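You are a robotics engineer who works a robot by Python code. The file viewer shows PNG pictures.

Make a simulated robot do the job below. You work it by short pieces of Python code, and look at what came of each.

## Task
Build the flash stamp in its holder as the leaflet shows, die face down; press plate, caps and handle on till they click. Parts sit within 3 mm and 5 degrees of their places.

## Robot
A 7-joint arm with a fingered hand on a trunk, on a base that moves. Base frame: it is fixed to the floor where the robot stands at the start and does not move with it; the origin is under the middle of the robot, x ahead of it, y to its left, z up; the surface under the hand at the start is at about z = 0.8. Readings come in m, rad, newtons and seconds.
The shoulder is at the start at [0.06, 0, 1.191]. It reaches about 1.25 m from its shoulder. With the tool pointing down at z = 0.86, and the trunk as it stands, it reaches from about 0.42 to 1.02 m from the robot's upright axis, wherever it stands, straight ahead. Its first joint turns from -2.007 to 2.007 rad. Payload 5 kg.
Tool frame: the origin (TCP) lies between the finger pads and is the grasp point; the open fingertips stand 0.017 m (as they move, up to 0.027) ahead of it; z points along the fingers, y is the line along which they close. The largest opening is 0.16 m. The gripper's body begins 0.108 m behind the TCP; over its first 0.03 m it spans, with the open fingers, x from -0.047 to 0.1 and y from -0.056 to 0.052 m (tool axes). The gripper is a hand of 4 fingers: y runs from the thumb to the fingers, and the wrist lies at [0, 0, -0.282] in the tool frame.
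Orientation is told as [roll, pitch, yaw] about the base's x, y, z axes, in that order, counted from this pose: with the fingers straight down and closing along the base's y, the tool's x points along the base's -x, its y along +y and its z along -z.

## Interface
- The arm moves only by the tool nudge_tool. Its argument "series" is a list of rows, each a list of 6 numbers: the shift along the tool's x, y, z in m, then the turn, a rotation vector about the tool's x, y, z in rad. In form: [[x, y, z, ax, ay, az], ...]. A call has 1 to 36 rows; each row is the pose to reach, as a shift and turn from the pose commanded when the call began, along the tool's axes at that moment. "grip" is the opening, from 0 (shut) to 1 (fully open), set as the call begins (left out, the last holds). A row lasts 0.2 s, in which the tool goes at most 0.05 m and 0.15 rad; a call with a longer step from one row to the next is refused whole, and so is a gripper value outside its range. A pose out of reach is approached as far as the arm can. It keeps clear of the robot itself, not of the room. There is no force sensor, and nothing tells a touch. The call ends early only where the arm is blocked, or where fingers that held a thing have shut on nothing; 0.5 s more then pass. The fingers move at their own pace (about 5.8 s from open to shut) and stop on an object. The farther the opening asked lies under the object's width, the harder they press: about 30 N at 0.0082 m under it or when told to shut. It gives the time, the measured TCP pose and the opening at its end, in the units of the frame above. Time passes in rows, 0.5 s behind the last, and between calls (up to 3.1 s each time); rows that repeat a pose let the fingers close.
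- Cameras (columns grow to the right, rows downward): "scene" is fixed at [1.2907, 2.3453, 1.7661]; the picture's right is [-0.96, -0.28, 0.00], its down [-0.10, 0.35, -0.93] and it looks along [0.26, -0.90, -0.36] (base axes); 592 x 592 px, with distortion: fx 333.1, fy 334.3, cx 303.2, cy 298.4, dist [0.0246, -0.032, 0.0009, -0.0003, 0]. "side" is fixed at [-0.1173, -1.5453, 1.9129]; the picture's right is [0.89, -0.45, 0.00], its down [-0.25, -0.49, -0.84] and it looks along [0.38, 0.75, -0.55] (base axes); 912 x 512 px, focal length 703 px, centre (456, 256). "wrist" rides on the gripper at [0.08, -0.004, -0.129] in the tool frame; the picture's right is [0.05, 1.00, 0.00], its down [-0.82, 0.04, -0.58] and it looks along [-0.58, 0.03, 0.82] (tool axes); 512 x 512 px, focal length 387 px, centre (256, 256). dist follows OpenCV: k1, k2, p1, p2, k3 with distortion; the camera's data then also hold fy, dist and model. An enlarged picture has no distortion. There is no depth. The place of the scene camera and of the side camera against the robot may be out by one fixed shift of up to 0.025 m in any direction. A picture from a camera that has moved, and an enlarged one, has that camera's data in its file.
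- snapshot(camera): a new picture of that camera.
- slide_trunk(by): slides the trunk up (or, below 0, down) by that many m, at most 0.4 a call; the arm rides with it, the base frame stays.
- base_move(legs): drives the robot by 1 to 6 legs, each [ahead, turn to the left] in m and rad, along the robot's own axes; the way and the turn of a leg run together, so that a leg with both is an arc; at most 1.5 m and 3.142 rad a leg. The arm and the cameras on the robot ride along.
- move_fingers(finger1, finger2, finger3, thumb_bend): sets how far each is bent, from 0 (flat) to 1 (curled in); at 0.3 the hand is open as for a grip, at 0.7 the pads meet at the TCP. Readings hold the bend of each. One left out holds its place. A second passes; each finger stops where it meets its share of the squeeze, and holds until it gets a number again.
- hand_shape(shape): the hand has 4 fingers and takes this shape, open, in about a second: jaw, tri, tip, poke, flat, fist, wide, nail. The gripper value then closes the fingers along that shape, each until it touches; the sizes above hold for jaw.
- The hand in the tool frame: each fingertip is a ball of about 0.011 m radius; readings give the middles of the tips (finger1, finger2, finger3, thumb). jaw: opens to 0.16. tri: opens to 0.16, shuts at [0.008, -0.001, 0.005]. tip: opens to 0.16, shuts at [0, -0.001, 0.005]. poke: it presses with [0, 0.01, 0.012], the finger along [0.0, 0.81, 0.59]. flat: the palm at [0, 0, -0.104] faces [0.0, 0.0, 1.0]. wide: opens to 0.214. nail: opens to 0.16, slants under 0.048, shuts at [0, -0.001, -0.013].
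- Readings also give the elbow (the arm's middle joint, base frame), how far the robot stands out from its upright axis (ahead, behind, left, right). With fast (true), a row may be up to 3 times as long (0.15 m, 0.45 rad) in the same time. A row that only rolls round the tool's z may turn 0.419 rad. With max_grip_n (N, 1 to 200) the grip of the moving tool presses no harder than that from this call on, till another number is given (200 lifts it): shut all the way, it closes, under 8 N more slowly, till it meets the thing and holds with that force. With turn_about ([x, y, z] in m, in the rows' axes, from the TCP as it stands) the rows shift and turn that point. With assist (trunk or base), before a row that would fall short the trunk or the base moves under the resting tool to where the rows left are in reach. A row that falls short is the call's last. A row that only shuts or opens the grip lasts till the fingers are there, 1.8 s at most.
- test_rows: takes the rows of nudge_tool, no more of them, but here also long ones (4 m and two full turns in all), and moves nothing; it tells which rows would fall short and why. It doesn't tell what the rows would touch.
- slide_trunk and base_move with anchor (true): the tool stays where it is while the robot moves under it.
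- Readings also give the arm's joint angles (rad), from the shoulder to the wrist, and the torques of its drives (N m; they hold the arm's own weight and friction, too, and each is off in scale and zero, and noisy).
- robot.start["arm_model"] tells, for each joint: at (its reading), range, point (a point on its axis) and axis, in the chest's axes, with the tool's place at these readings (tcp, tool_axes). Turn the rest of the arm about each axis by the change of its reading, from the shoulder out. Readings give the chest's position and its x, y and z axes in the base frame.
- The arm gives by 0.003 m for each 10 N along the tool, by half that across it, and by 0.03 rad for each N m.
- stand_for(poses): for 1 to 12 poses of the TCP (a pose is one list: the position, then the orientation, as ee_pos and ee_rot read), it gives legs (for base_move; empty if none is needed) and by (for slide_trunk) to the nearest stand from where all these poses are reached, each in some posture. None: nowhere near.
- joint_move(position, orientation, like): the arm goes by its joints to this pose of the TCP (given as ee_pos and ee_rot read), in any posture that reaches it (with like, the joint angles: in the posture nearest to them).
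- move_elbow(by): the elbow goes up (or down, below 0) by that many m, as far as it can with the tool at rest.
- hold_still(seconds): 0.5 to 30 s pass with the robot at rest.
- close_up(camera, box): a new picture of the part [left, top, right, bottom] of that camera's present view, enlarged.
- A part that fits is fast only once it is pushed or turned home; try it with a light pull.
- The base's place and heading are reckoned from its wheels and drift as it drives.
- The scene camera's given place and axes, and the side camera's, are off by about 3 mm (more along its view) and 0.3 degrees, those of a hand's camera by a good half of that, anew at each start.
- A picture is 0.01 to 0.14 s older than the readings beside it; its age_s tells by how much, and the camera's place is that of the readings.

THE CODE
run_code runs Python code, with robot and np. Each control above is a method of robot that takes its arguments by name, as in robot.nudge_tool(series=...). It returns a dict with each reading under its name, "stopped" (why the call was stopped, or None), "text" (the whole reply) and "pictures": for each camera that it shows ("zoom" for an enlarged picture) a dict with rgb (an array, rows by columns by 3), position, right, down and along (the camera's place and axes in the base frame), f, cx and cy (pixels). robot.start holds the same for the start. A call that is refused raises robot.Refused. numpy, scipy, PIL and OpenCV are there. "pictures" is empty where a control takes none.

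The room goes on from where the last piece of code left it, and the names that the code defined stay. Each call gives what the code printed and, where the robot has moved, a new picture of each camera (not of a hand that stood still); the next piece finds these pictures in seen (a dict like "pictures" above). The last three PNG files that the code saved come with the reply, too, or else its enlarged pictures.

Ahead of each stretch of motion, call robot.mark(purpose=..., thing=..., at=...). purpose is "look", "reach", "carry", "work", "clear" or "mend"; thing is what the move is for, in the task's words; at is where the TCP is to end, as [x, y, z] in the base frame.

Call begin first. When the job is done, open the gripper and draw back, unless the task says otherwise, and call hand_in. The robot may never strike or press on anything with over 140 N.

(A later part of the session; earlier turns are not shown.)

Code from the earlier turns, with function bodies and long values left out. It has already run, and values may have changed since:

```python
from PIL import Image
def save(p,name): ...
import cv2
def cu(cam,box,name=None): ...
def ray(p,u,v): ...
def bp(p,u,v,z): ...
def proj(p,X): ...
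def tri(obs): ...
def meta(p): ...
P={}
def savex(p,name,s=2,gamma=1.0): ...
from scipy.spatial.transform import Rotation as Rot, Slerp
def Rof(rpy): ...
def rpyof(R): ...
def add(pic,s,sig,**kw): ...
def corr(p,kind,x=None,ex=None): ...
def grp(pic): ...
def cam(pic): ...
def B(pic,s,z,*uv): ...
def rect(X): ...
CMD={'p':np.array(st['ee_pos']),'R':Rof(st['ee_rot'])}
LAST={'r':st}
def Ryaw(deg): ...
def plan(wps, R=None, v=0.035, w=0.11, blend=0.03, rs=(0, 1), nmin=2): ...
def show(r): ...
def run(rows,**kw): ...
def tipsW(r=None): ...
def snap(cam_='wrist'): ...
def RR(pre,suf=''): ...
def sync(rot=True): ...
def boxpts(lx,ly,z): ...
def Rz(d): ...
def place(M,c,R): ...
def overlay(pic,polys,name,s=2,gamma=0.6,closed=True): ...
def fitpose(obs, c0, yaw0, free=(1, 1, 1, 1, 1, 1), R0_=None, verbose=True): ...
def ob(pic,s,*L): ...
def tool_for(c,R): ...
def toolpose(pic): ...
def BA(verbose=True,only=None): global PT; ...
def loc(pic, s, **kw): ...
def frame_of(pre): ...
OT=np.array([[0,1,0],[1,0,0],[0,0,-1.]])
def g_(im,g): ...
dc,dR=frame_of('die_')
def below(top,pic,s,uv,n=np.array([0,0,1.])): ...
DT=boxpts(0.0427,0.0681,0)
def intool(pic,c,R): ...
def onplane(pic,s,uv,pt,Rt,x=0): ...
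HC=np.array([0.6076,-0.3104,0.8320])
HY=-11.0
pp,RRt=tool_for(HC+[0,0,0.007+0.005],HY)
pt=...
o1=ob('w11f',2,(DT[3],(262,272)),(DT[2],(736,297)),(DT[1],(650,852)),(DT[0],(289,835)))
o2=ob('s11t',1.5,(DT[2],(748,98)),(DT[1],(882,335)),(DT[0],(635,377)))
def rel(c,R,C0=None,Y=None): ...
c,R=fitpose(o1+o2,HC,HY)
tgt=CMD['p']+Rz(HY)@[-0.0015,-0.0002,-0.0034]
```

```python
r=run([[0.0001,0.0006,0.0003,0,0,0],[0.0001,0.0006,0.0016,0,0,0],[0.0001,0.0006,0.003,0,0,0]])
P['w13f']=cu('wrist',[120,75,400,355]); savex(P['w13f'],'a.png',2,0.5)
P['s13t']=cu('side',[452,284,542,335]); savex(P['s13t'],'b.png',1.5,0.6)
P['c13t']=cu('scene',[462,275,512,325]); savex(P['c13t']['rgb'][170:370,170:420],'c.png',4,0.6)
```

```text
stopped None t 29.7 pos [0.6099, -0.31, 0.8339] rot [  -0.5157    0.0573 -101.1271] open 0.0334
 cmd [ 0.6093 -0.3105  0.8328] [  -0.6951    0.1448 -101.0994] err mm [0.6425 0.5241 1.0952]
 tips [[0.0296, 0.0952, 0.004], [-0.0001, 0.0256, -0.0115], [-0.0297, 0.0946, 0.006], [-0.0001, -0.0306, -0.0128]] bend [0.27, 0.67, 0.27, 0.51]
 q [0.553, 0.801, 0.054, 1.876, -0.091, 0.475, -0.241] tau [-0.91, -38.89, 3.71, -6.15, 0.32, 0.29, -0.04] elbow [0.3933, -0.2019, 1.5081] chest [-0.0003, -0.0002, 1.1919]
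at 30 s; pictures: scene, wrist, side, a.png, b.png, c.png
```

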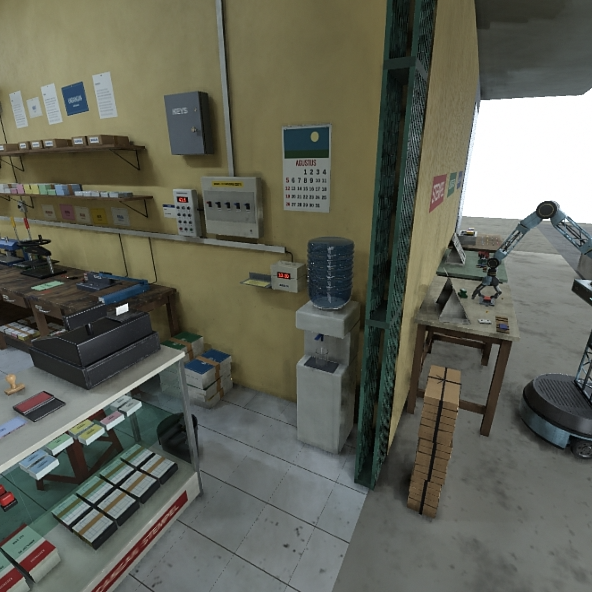

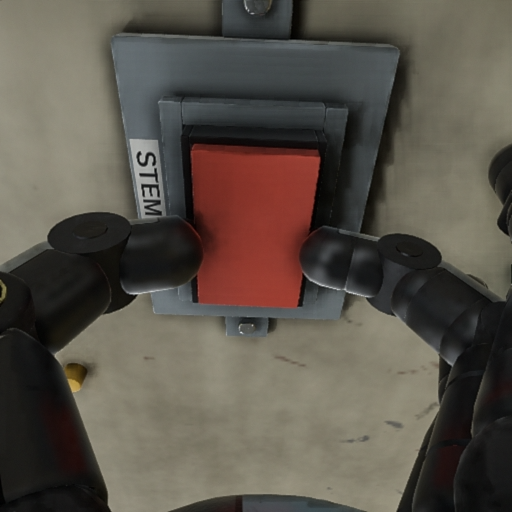

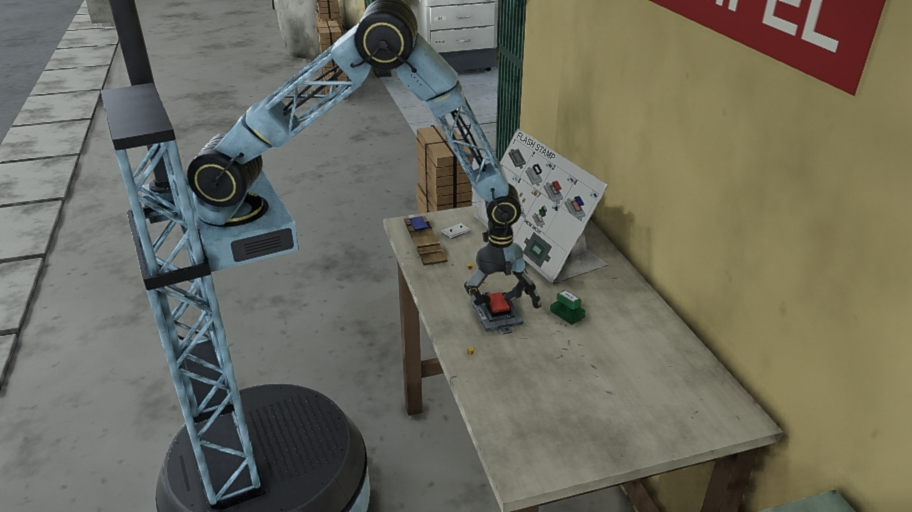

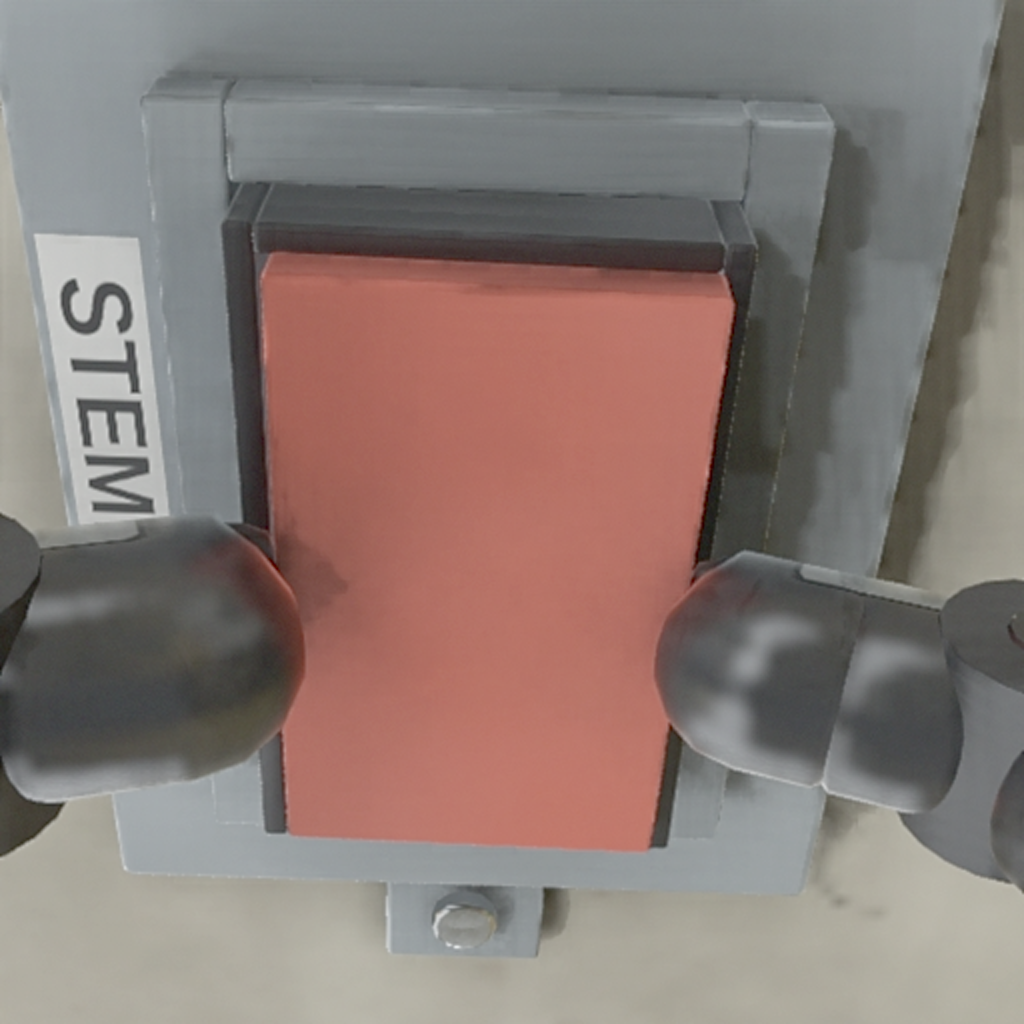

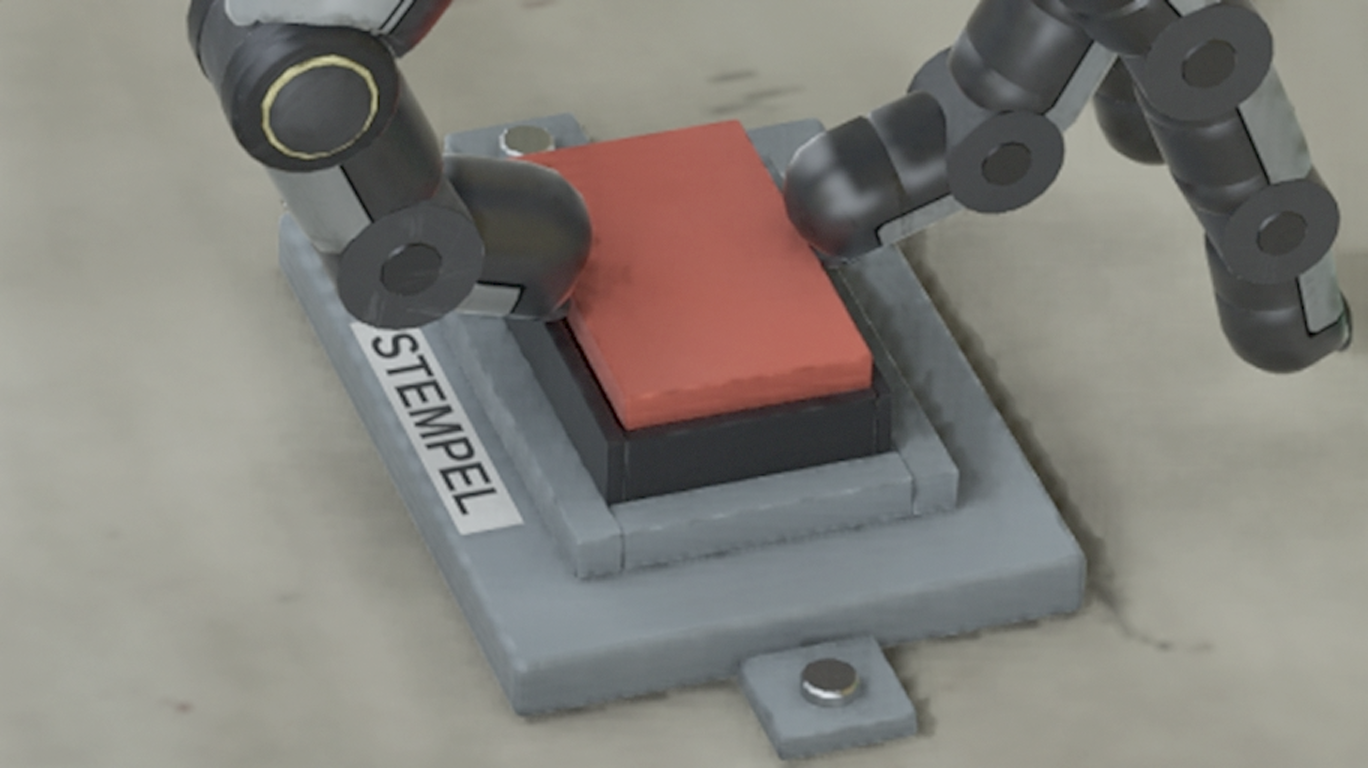

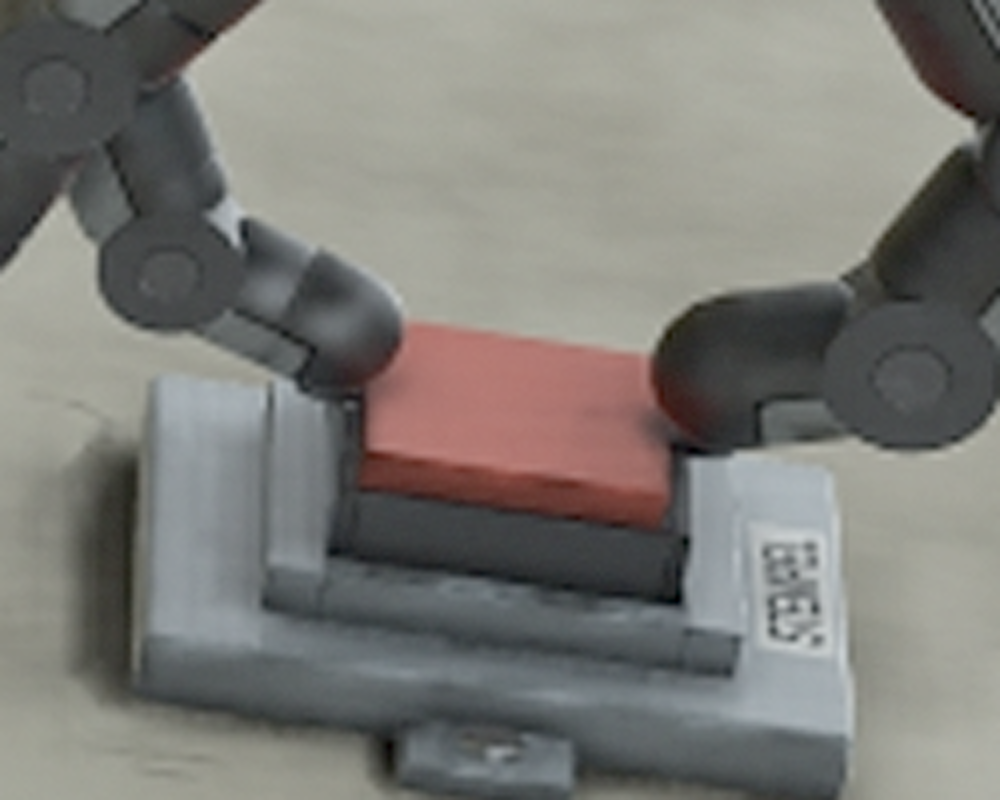

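```python
pt,Rt=loc('w12f',2,p_nr=(250,162),p_fr=(760,182),st3=(54,215),st4=(158,220),po_nl=(231,804),po_fl=(727,821),po_nr=(162,75),po_fr=(851,103),h_nr=(243,201),h_fr=(773,229),h_nl=(276,814),h_fl=(676,831),bolt1=(477,911))
o1=ob('w12f',2,(DT[3],(262,272)),(DT[2],(736,297)),(DT[1],(650,852)),(DT[0],(289,835)))
c,R=fitpose(o1,HC,HY);rel(c,R)
pt,Rt=loc('w13f',2,p_nr=(229,180),p_fr=(744,201),st3=(33,233),st4=(138,237),po_nl=(217,822),po_fl=(717,839),po_nr=(141,94),po_fr=(836,122),h_nr=(221,221),h_fr=(757,248),h_nl=(265,833),h_fl=(666,848),bolt1=(465,927))
o1=ob('w13f',2,(DT[3],(261,273)),(DT[2],(736,299)),(DT[1],(649,852)),(DT[0],(287,835)))
c,R=fitpose(o1,HC,HY);rel(c,R)
P['w13a']=cu('wrist',[170,110,256,196]);P['w13b']=cu('wrist',[256,110,342,196])
Image.fromarray(cv2.resize(g_(np.hstack([P['w13a']['rgb'],P['w13b']['rgb']]),0.45),None,fx=1.5,fy=1.5,interpolation=cv2.INTER_CUBIC)).save('a.png')
P['s13n']=cu('side',[474,296,524,324]); savex(P['s13n'],'b.png',1.5,0.5)
```

```text
w12f ex [-0.0003  0.0004 -0.0004 -0.0005  0.0006  0.001 ] res [-0.2  0.  -0.5 -0.2  0.1  0.2 -0.3 -0.2 -0.1  0.2  0.9 -0.4  0.3  1.2
  0.2  0.7 -0.2 -0.8  0.2 -0.9  0.3 -0.2 -0.4  0.4 -0.5  0.1]
 tool [ 0.6081 -0.3106  0.8361] [  -0.473    -0.0513 -101.0978]
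fit c [ 0.6069 -0.3101  0.8404] rpy [  0.1962  -0.2374 -11.0695] res [ 0.  -0.1 -0.1  0.1  0.2 -0.1 -0.2  0. ]
  rel mm [-0.7837  0.1718  8.3554] deg [ 0.1962 -0.2374 -0.0695]
w13f ex [-0.0001  0.0003 -0.0001 -0.0008 -0.0005 -0.0024] res [ 0.4  0.3 -0.  -0.7  0.6  0.1  0.1  0.1 -0.1  0.1  0.6 -0.8  0.1  1.
  0.4  0.   0.2 -0.7  0.2 -0.5 -1.7 -0.1 -1.4  1.3  0.2 -0.1]
 tool [ 0.6099 -0.3097  0.8337] [  -0.452    -0.1117 -101.1634]
fit c [ 0.6086 -0.3092  0.8383] rpy [  0.4503  -0.1596 -11.256 ] res [-0. -0.  0.  0. -0. -0.  0.  0.]
  rel mm [0.7262 1.3934 6.2699] deg [ 0.4503 -0.1596 -0.256 ]
at 30 s; pictures: a.png, b.png
```

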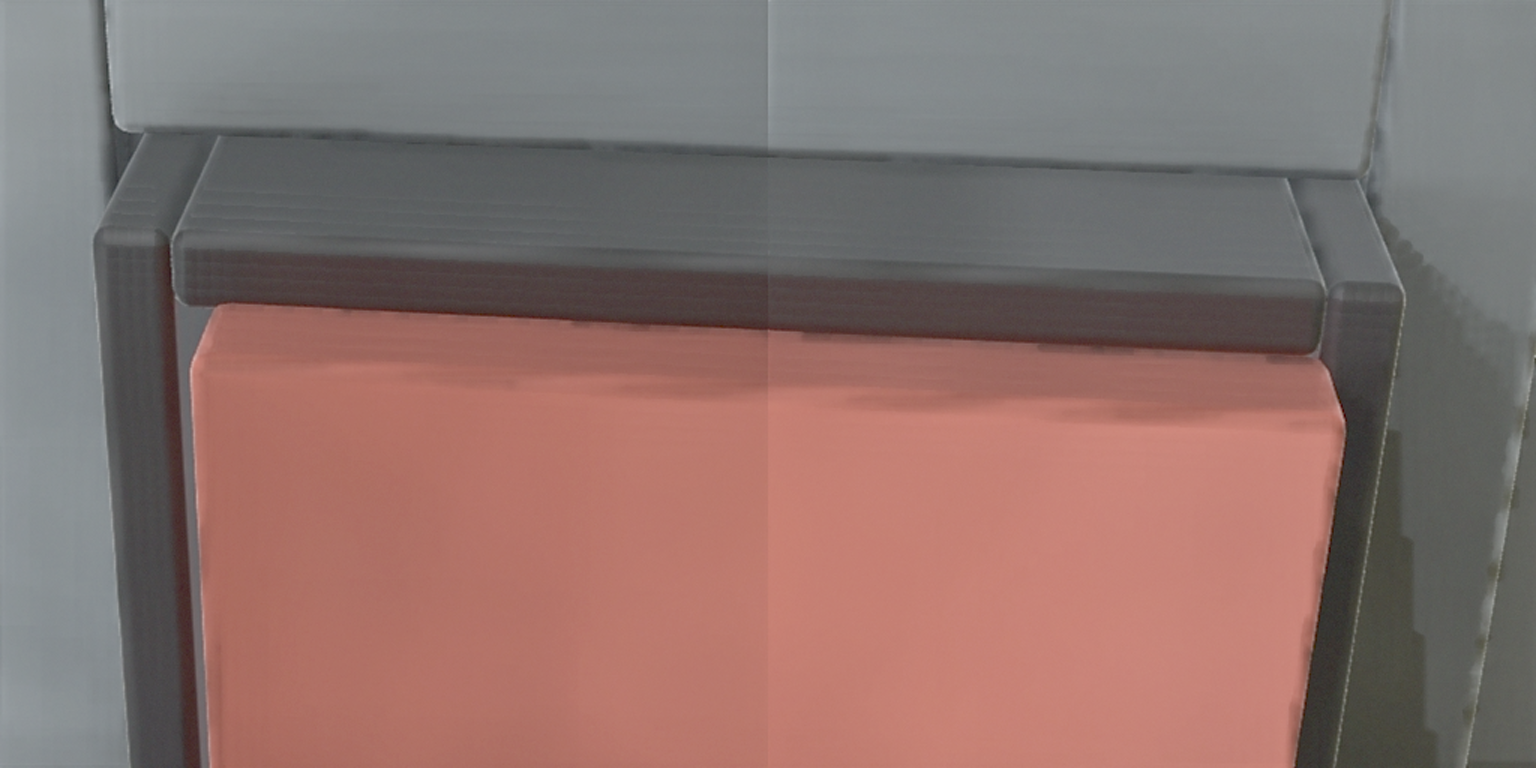

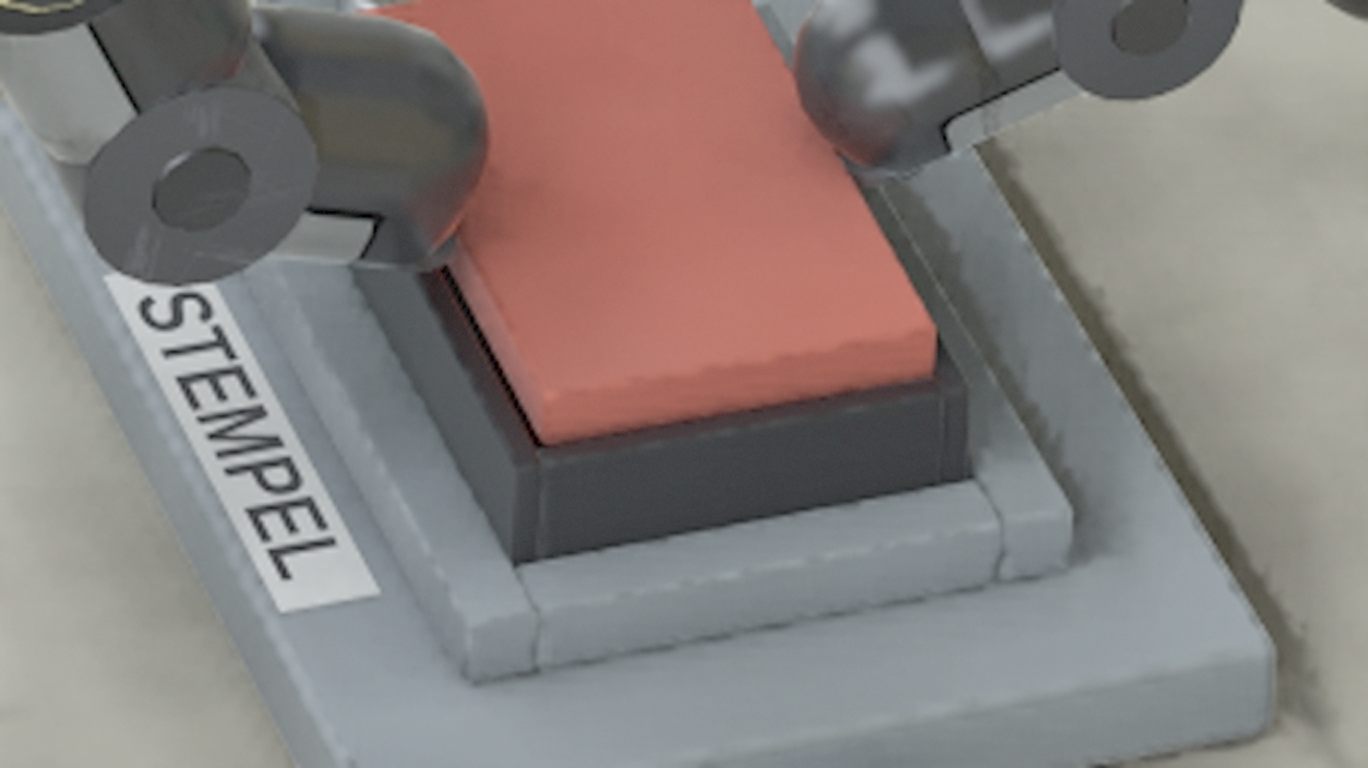

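```python
r=run([[-0.0006,-0.0005,0.0,0,0,0],[-0.0006,-0.0005,0.0013,0,0,0]])
P['w14f']=cu('wrist',[120,75,400,355]); savex(P['w14f'],'a.png',2,0.5)
P['s14n']=cu('side',[474,296,524,324]); savex(P['s14n'],'b.png',1.5,0.5)
P['c14t']=cu('scene',[462,275,512,325]); savex(P['c14t']['rgb'][170:370,170:420],'c.png',4,0.6)
```

```text
stopped None t 30.2 pos [0.6095, -0.31, 0.8308] rot [  -0.6303    0.1719 -101.1271] open 0.0333
 cmd [ 0.6086 -0.311   0.8315] [  -0.6951    0.1448 -101.0994] err mm [ 0.8635  1.0104 -0.7095]
 tips [[0.0296, 0.0952, 0.004], [-0.0001, 0.0256, -0.0115], [-0.0297, 0.0946, 0.006], [-0.0001, -0.0306, -0.0128]] bend [0.27, 0.67, 0.27, 0.51]
 q [0.555, 0.805, 0.054, 1.876, -0.091, 0.471, -0.243] tau [-1.15, -39.74, 3.29, -6.77, 0.12, 0.19, -0.02] elbow [0.3914, -0.2031, 1.5086] chest [-0.0001, -0.0003, 1.1918]
at 30 s; pictures: scene, wrist, side, a.png, b.png, c.png
```

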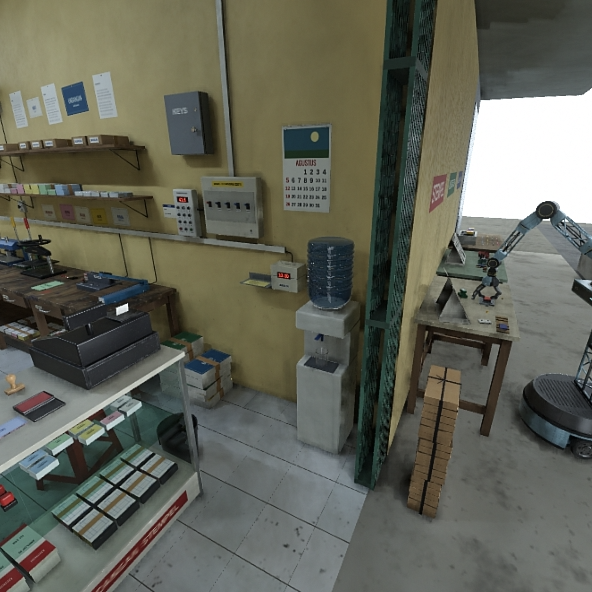

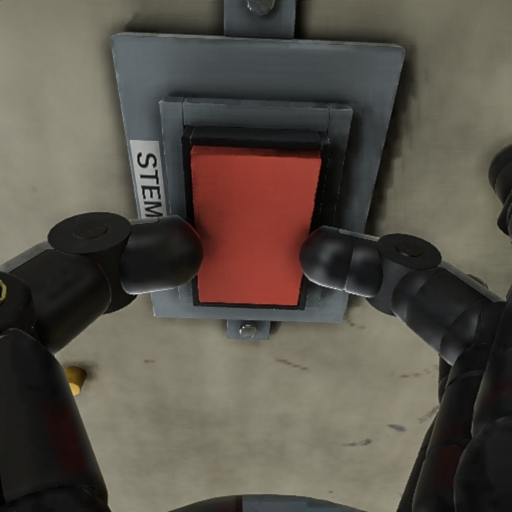

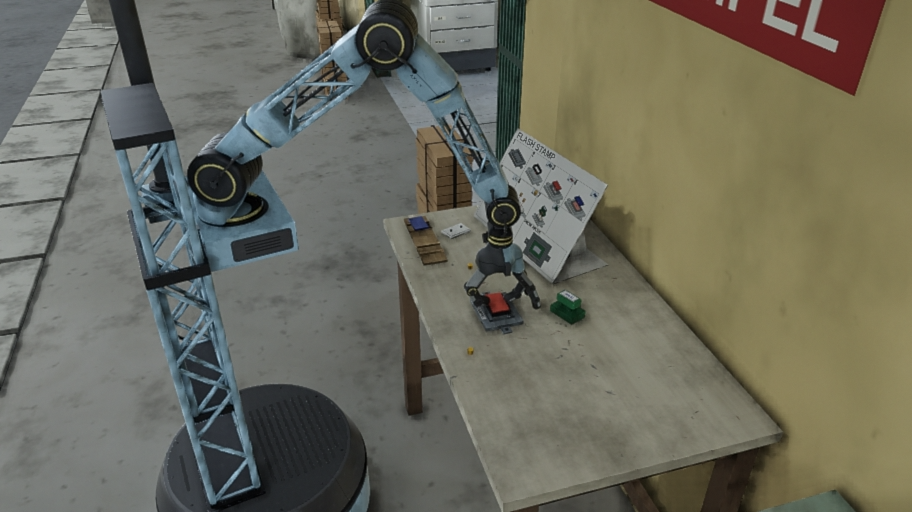

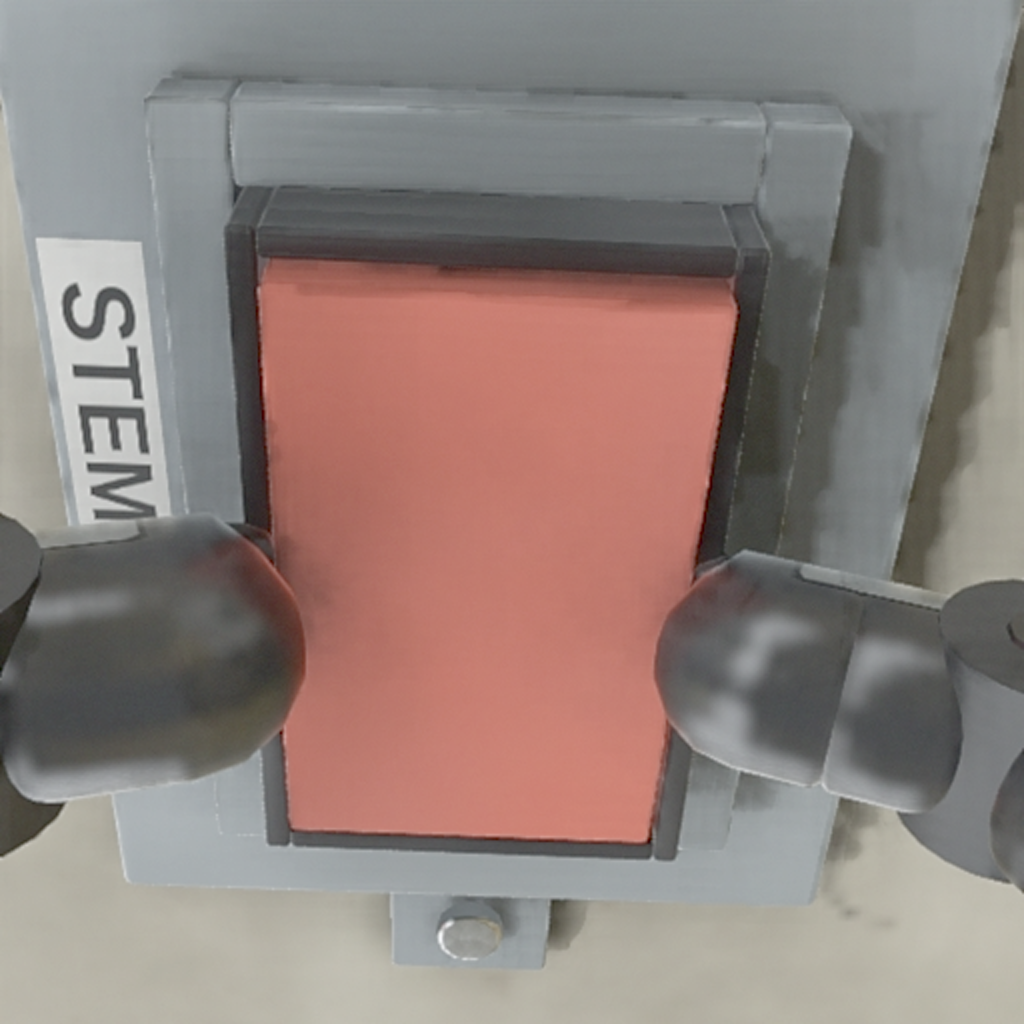

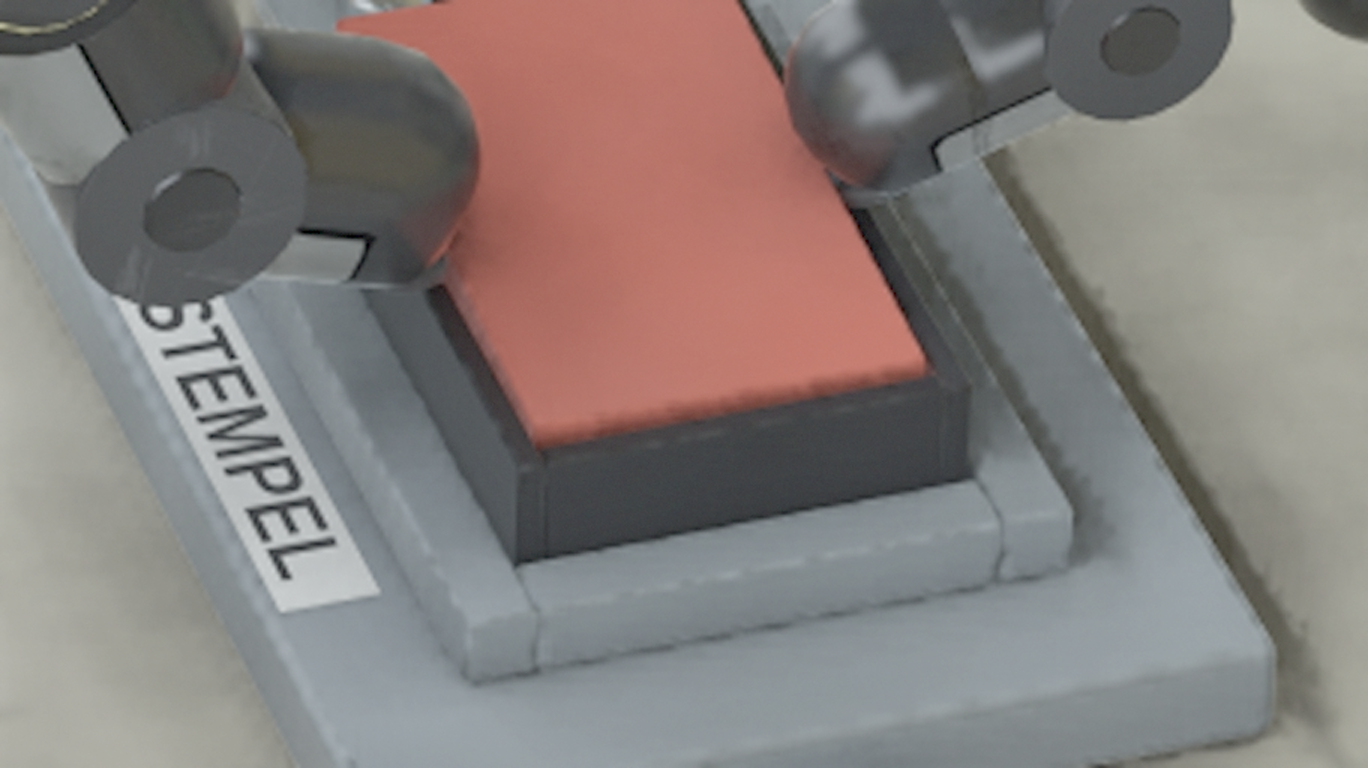

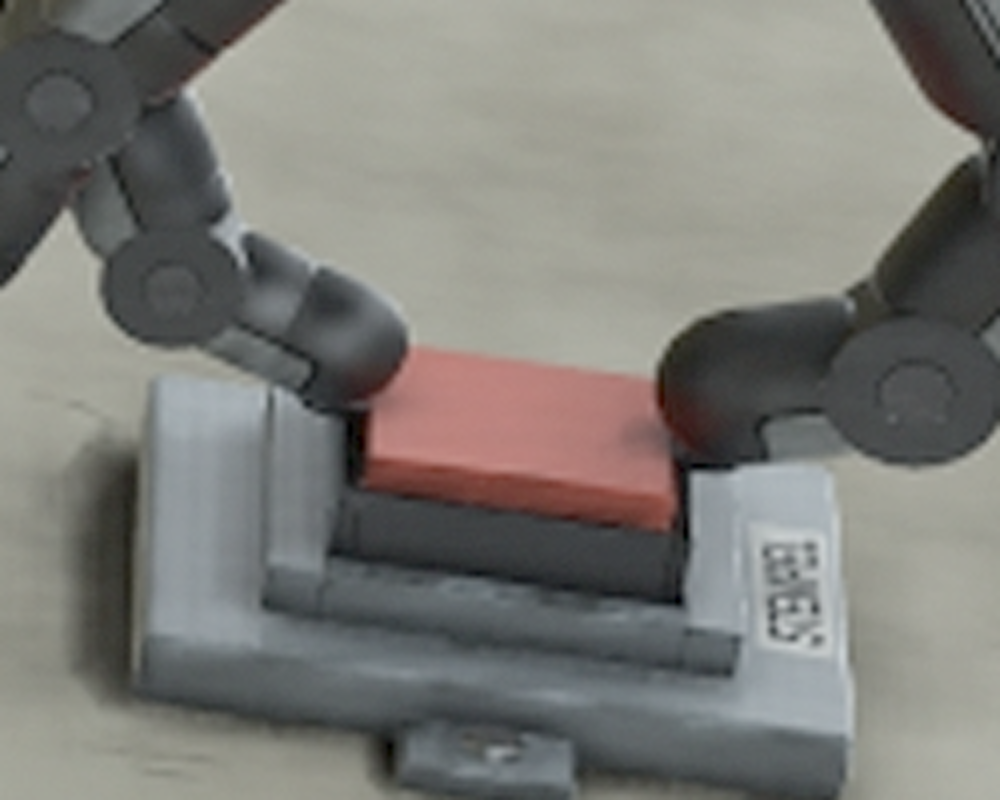

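```python
r=run([[-0.0008,0,0.0002,0,0,0]])
robot.mark(purpose='clear',thing='die',at=(CMD['p']+[0,0,0.03]).tolist())
r=run([[0,0,0,0,0,0],[0,0,-0.0004,0,0,0],[0,0,-0.001,0,0,0],[0,0,-0.003,0,0,0],[0,0,-0.012,0,0,0],[0,0,-0.024,0,0,0],[0,0,-0.032,0,0,0]],grip=0.046/0.16)
P['w15f']=cu('wrist',[120,35,400,315]); savex(P['w15f'],'a.png',2,0.5)
P['s15n']=cu('side',[452,284,542,335]); savex(P['s15n'],'b.png',1.5,0.5)
```

```text
stopped None t 30.6 pos [0.6088, -0.3113, 0.8309] rot [  -0.5157    0.0573 -101.1271] open 0.0333
 cmd [ 0.6085 -0.3118  0.8313] [  -0.6951    0.1448 -101.0994] err mm [ 0.3198  0.4945 -0.4075]
 tips [[0.0296, 0.0952, 0.004], [-0.0001, 0.0256, -0.0115], [-0.0297, 0.0946, 0.006], [-0.0001, -0.0306, -0.0128]] bend [0.27, 0.67, 0.27, 0.51]
 q [0.557, 0.806, 0.054, 1.876, -0.093, 0.471, -0.244] tau [0.79, -40.5, 2.5, -6.84, 0.08, 0.17, -0.04] elbow [0.3914, -0.2031, 1.5086] chest [-0.0002, -0.0003, 1.1919]
stopped None t 33.2 pos [0.6098, -0.3114, 0.8629] rot [  -0.5157    0.0573 -101.1271] open 0.0481
 cmd [ 0.6088 -0.3119  0.8633] [  -0.6951    0.1448 -101.0994] err mm [ 0.9544  0.5485 -0.405 ]
 tips [[0.0298, 0.1234, -0.0151], [-0.0004, 0.0345, -0.0117], [-0.0296, 0.1231, -0.013], [-0.0004, -0.0365, -0.0137]] bend [0.02, 0.62, 0.02, 0.46]
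 q [0.56, 0.754, 0.059, 1.883, -0.087, 0.517, -0.246] tau [-0.5, -38.74, 2.73, -8.21, 0.09, 0.25, -0.05] elbow [0.3797, -0.1977, 1.5254] chest [-0.0001, -0.0002, 1.1918]
at 33 s; pictures: scene, wrist, side, a.png, b.png
```

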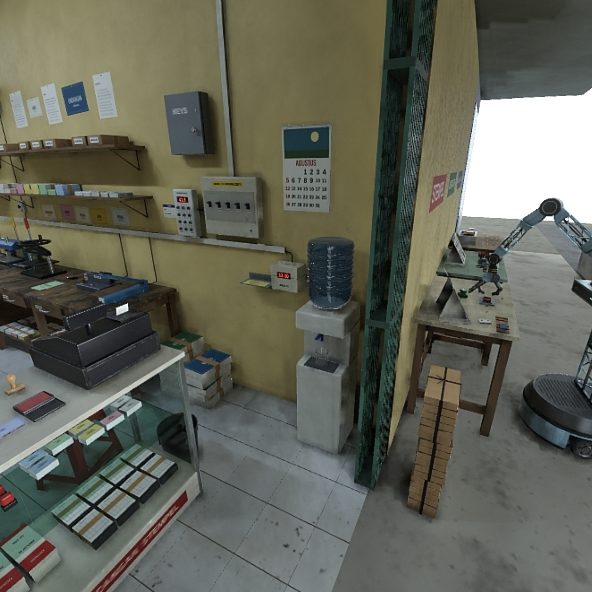

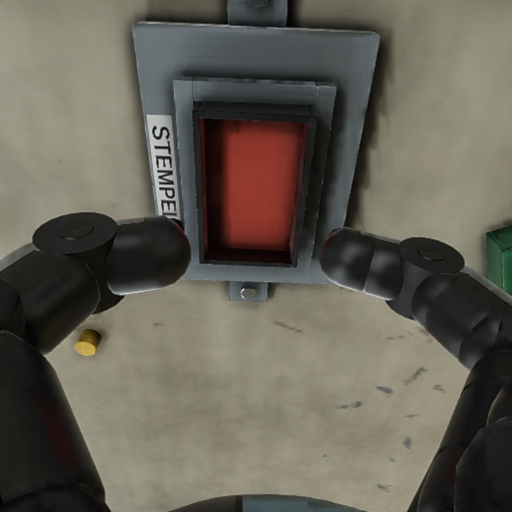

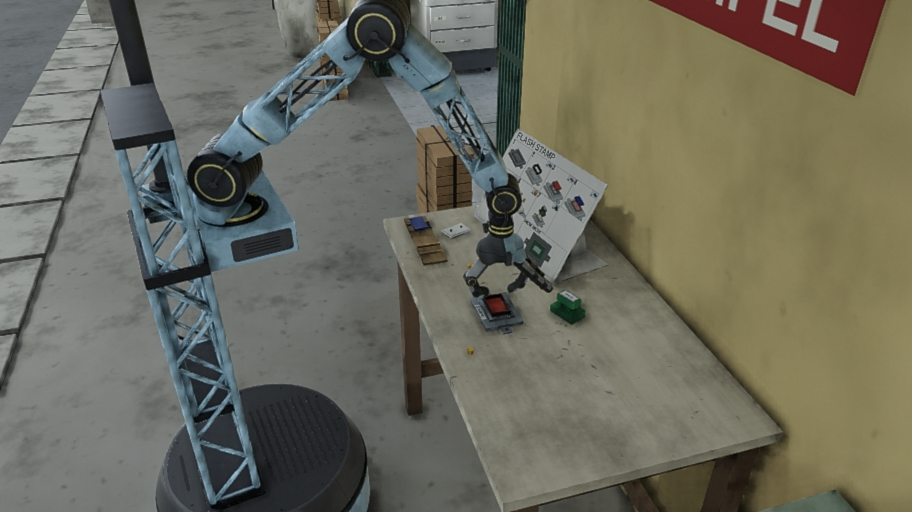

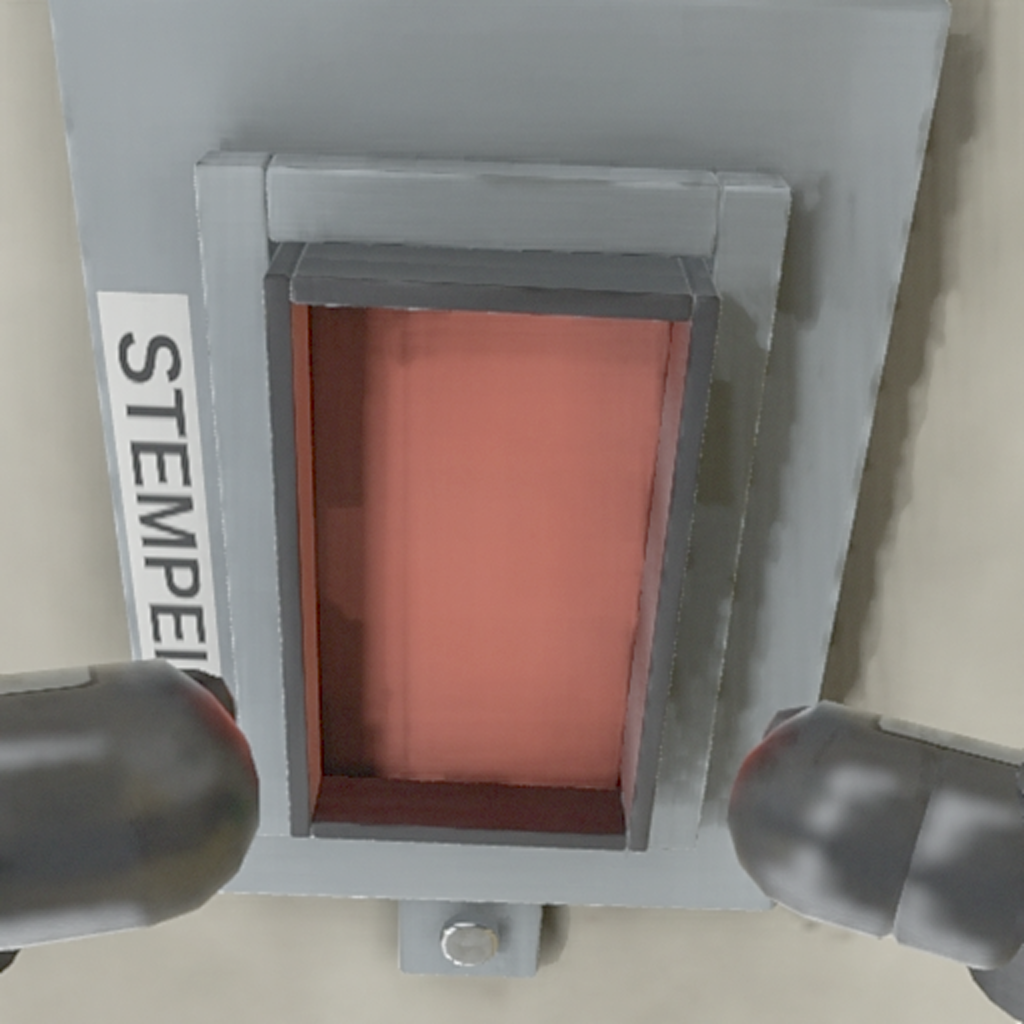

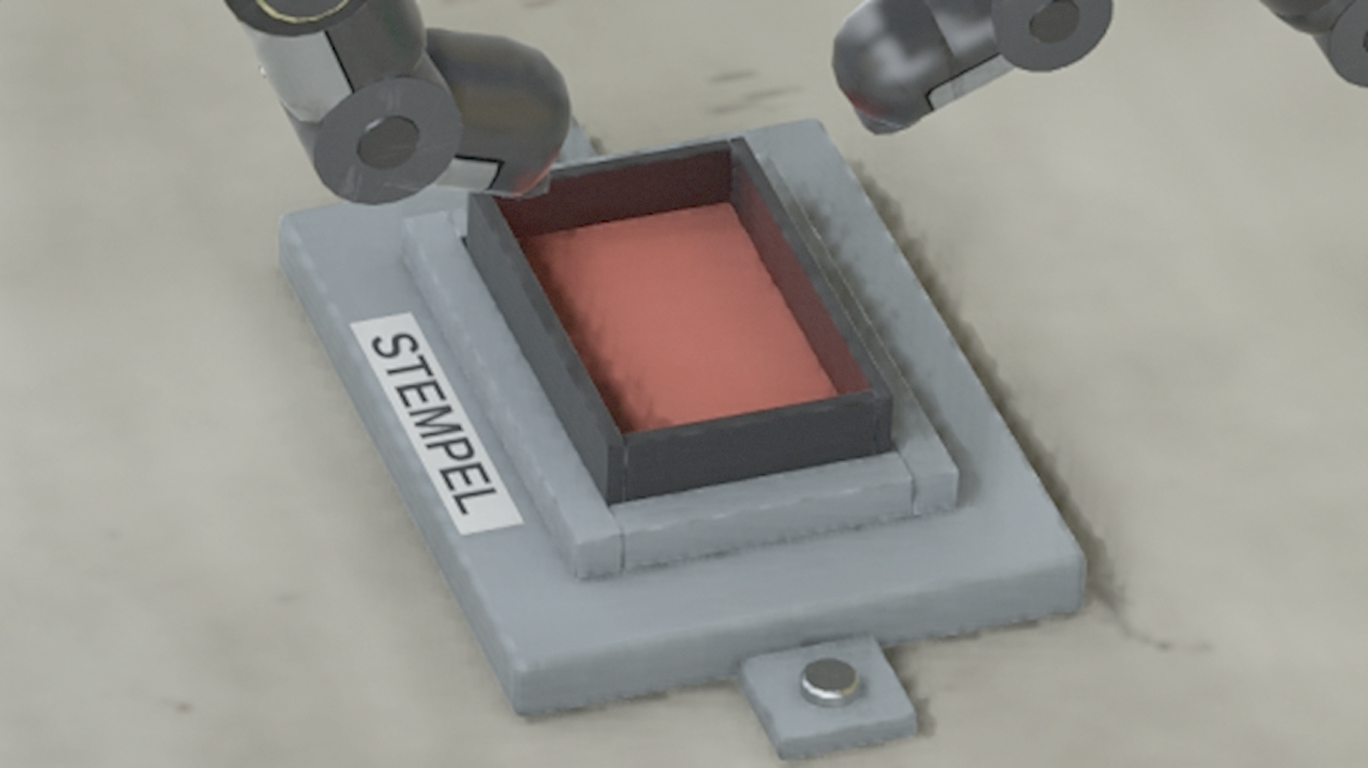

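```python
pt,Rt=loc('w15f',2,p_nr=(270,239),p_fr=(714,256),st3=(97,291),st4=(188,295),po_fl=(694,851),po_nr=(194,164),po_fr=(792,188),bolt1=(470,944))
FT=boxpts(0.0496,0.0757,0)
c,R=fitpose(ob('w15f',2,(FT[3],(263,275)),(FT[2],(720,296)),(FT[1],(647,852)),(FT[0],(290,837))),HC,HY,(1,1,0,0,0,1));rel(c,R)
HC=c.copy();HY=Rot.from_matrix(R).as_euler('xyz',degrees=True)[2]
c,R=fitpose(ob('w15f',2,(DT[0],(323,775)),(DT[1],(619,789)))+ob('s15n',1.5,(DT[2],(728,202))),HC-[0,0,0.011],HY,(1,1,1,0,0,0));rel(c,R)
P['s15r']=cu('side',[395,205,485,255]); savex(P['s15r'],'b.png',1.5,0.8)
P['c15r']=cu('scene',[472,303,512,343]); savex(P['c15r']['rgb'][180:400,40:340],'c.png',4,0.9)
```

```text
w15f ex [-0.0007 -0.0001  0.0003 -0.0002  0.0009  0.0007] res [-0.2  0.3 -0.4  0.5 -0.2 -0.3 -0.4 -0.4  1.2 -1.   0.4  0.1  0.   0.1
 -0.4  0.7]
 tool [ 0.6097 -0.3112  0.862 ] [  -0.4647   -0.0121 -101.0669]
fit c [ 0.6074 -0.3109  0.832 ] rpy [  0.       0.     -10.6907] res [-0.  -0.3 -0.1  0.2 -0.2 -0.1  0.4  0.1]
  rel mm [-0.1579 -0.4916  0.    ] deg [0.     0.     0.3093]
fit c [ 0.6072 -0.3111  0.8216] rpy [  0.       0.     -10.6907] res [-0.3  0.4 -0.1 -0.5  0.4 -0. ]
  rel mm [ -0.1078  -0.3223 -10.4032] deg [0. 0. 0.]
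at 33 s; pictures: b.png, c.png
```

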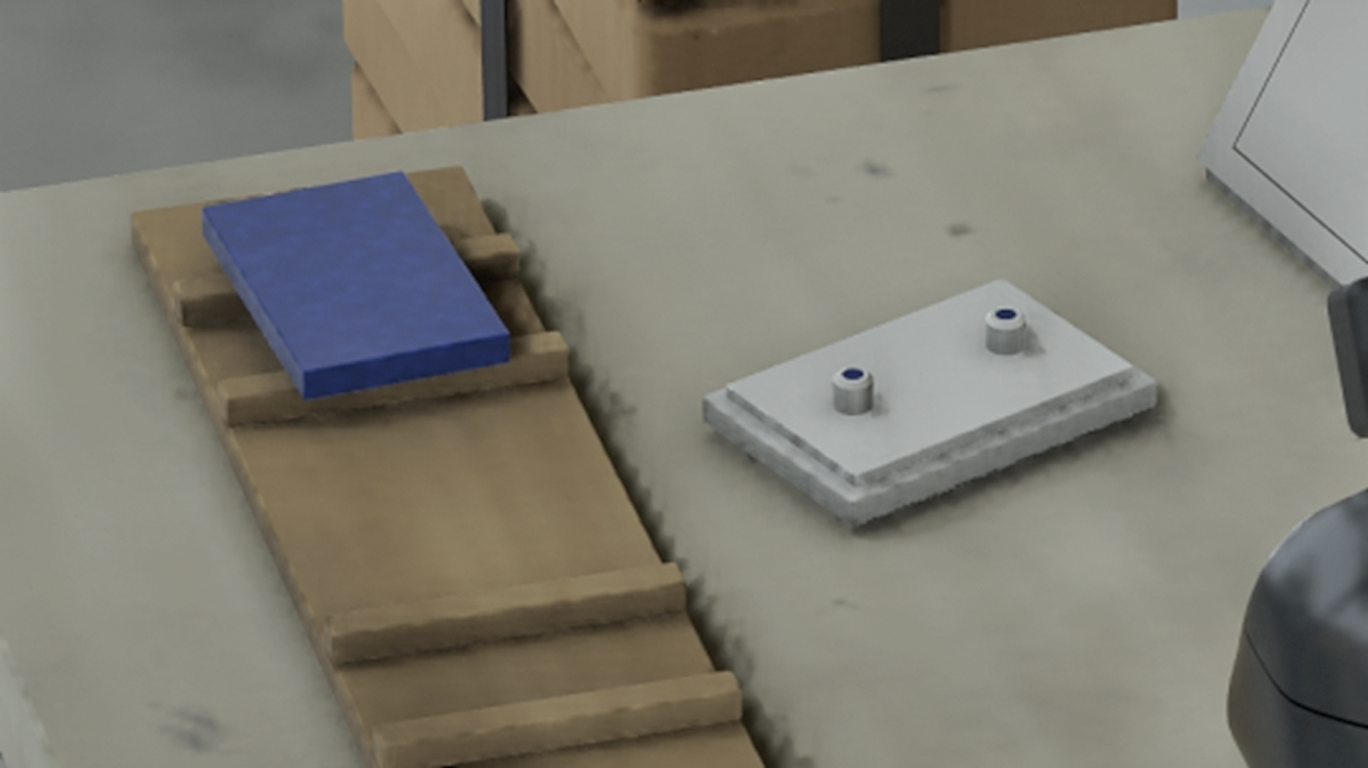

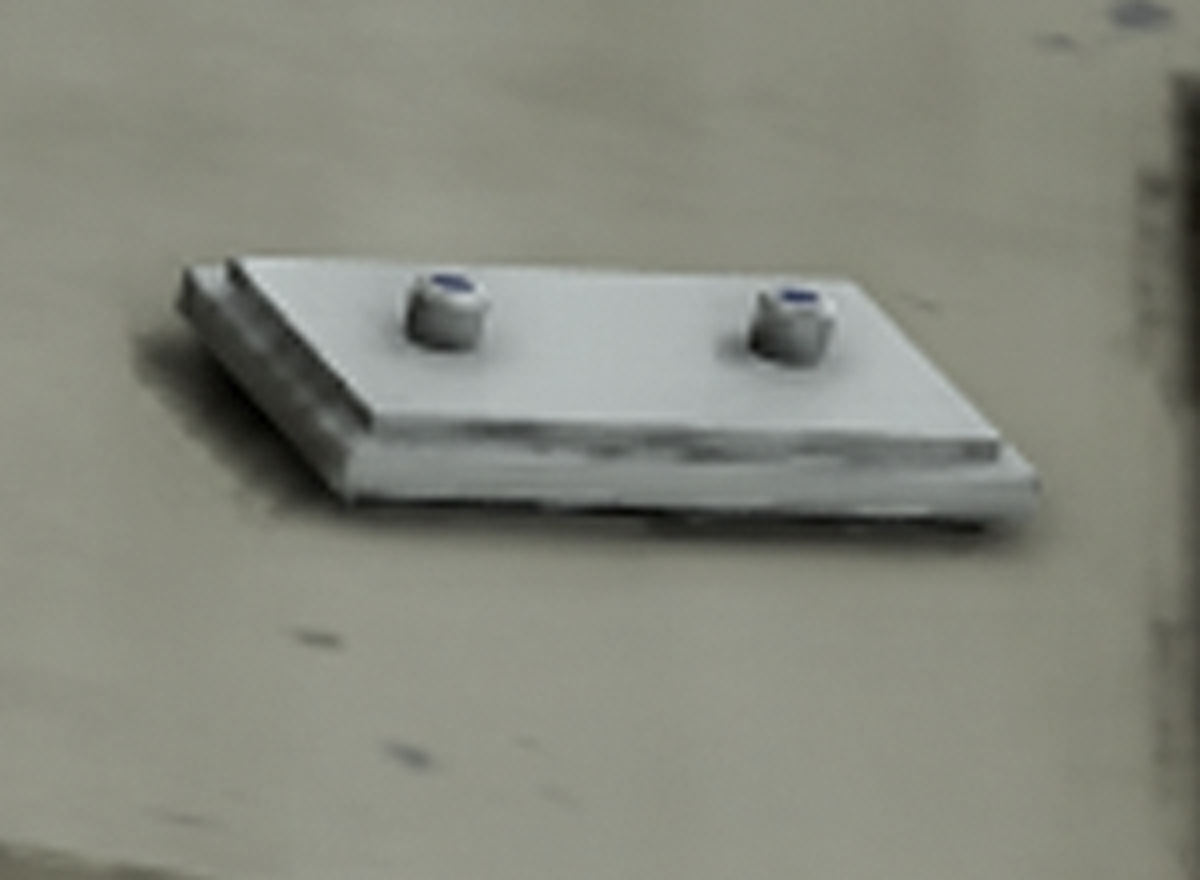

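```python
S={'b1':((725,386),(1003,440)),'b2':((1000,277),(375,415)),'b3':((1135,366),(232,256)),'b4':((858,475),(853,280)),'n1':((853,374),(800,296)),'n2':((1006,314),(452,283)),
'f1':((701,399),(1043,480)),'f3':((1158,382),(186,266))}
Q={}
for k,(a,b) in S.items():
    Q[k],e=tri([(cam('s15r'),a[0]/1.5,a[1]/1.5),(cam('c15r'),40+b[0]/4,180+b[1]/4)]);print(k,Q[k],np.round(e,4))
print(rect(np.array([Q[k] for k in ['b1','b4','b3','b2']])))
print(below(Q['f1'],'s15r',1.5,(702,421)),below(Q['f3'],'s15r',1.5,(1156,405)))
print(B('s15r',1.5,0.8012,(1207,174)))
pc,pR=frame_of('pad_');print(pc,RR('pad_'))
pR=Rz(-6.9)
for t in [(-0.03,0.124),(-0.03,0.113),(-0.03,0.095),(0.03,0.124)]: print(pc+pR@OT@[t[0],t[1],0])
```

```text
b1 [0.6565 0.1005 0.8125] [0.0001 0.0001]
b2 [0.7241 0.1131 0.8128] [0.0001 0.0001]
b3 [0.7319 0.0701 0.8128] [0.0002 0.0002]
b4 [0.6642 0.0581 0.8129] [0.0003 0.0003]
n1 [0.6754 0.082  0.82  ] [0.0001 0.0001]
n2 [0.713  0.0889 0.82  ] [0. 0.]
f1 [0.6524 0.1031 0.8092] [0.0001 0.0001]
f3 [0.7357 0.0672 0.8096] [0.0001 0.0001]
('c', array([0.6942, 0.0854, 0.8127]), 'a 0.0434 -79.7', 'b 0.0687 10.3')
(np.float64(0.0050999999999999995), np.float64(0.4097592661762912)) (np.float64(0.005299999999999999), np.float64(1.0302763119408718))
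[[0.7904 0.1481 0.8012]]
[0.603  0.1594 0.8226] ('c', array([0.603 , 0.1594, 0.8226]), 'a 0.0425 -6.4', 'b 0.0688 83.3')
[0.7225 0.1147 0.8226]
[0.7115 0.116  0.8226]
[0.6937 0.1182 0.8226]
[0.7297 0.1743 0.8226]
at 33 s; pictures: none, as the robot has not moved
```

```python
CMD['p']=pt.copy();CMD['R']=Rof(np.radians([-0.55,0.05,-101.1]))
tgt=pc+[0.0008,0,-0.002]
robot.mark(purpose='reach',thing='pad',at=tgt.tolist())
r=run(plan([CMD['p']+[0,0.05,0.025],tgt+[0,0,0.06],tgt],pR@OT,v=0.035,blend=0.08,rs=(0.1,0.8)),grip=0.044/0.16)
P['w16d']=cu('wrist',[150,120,370,340]); savex(P['w16d'],'a.png',2,0.55)
P['s16t']=cu('side',[388,200,478,250]); savex(P['s16t'],'b.png',1.5,0.5)
```

```text
stopped None t 37.1 pos [0.6007, 0.1584, 0.823] rot [  0.0573  -0.1146 -97.0018] open 0.0421
 cmd [0.6038 0.1594 0.8206] [  0.    0.  -96.9] err mm [-3.0608 -0.9793  2.3539]
 tips [[0.0304, 0.1249, -0.0145], [0.0001, 0.032, -0.011], [-0.0296, 0.1231, -0.013], [0.0003, -0.0347, -0.014]] bend [0.02, 0.63, 0.02, 0.5]
 q [-0.284, 0.754, 0.002, 2.056, -0.005, 0.332, 0.412] tau [-0.15, -36.77, 2.62, -5.03, 0.22, 0.02, -0.05] elbow [0.4197, 0.1054, 1.5272] chest [-0.0004, 0.0, 1.1919]
at 37 s; pictures: scene, wrist, side, a.png, b.png
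```

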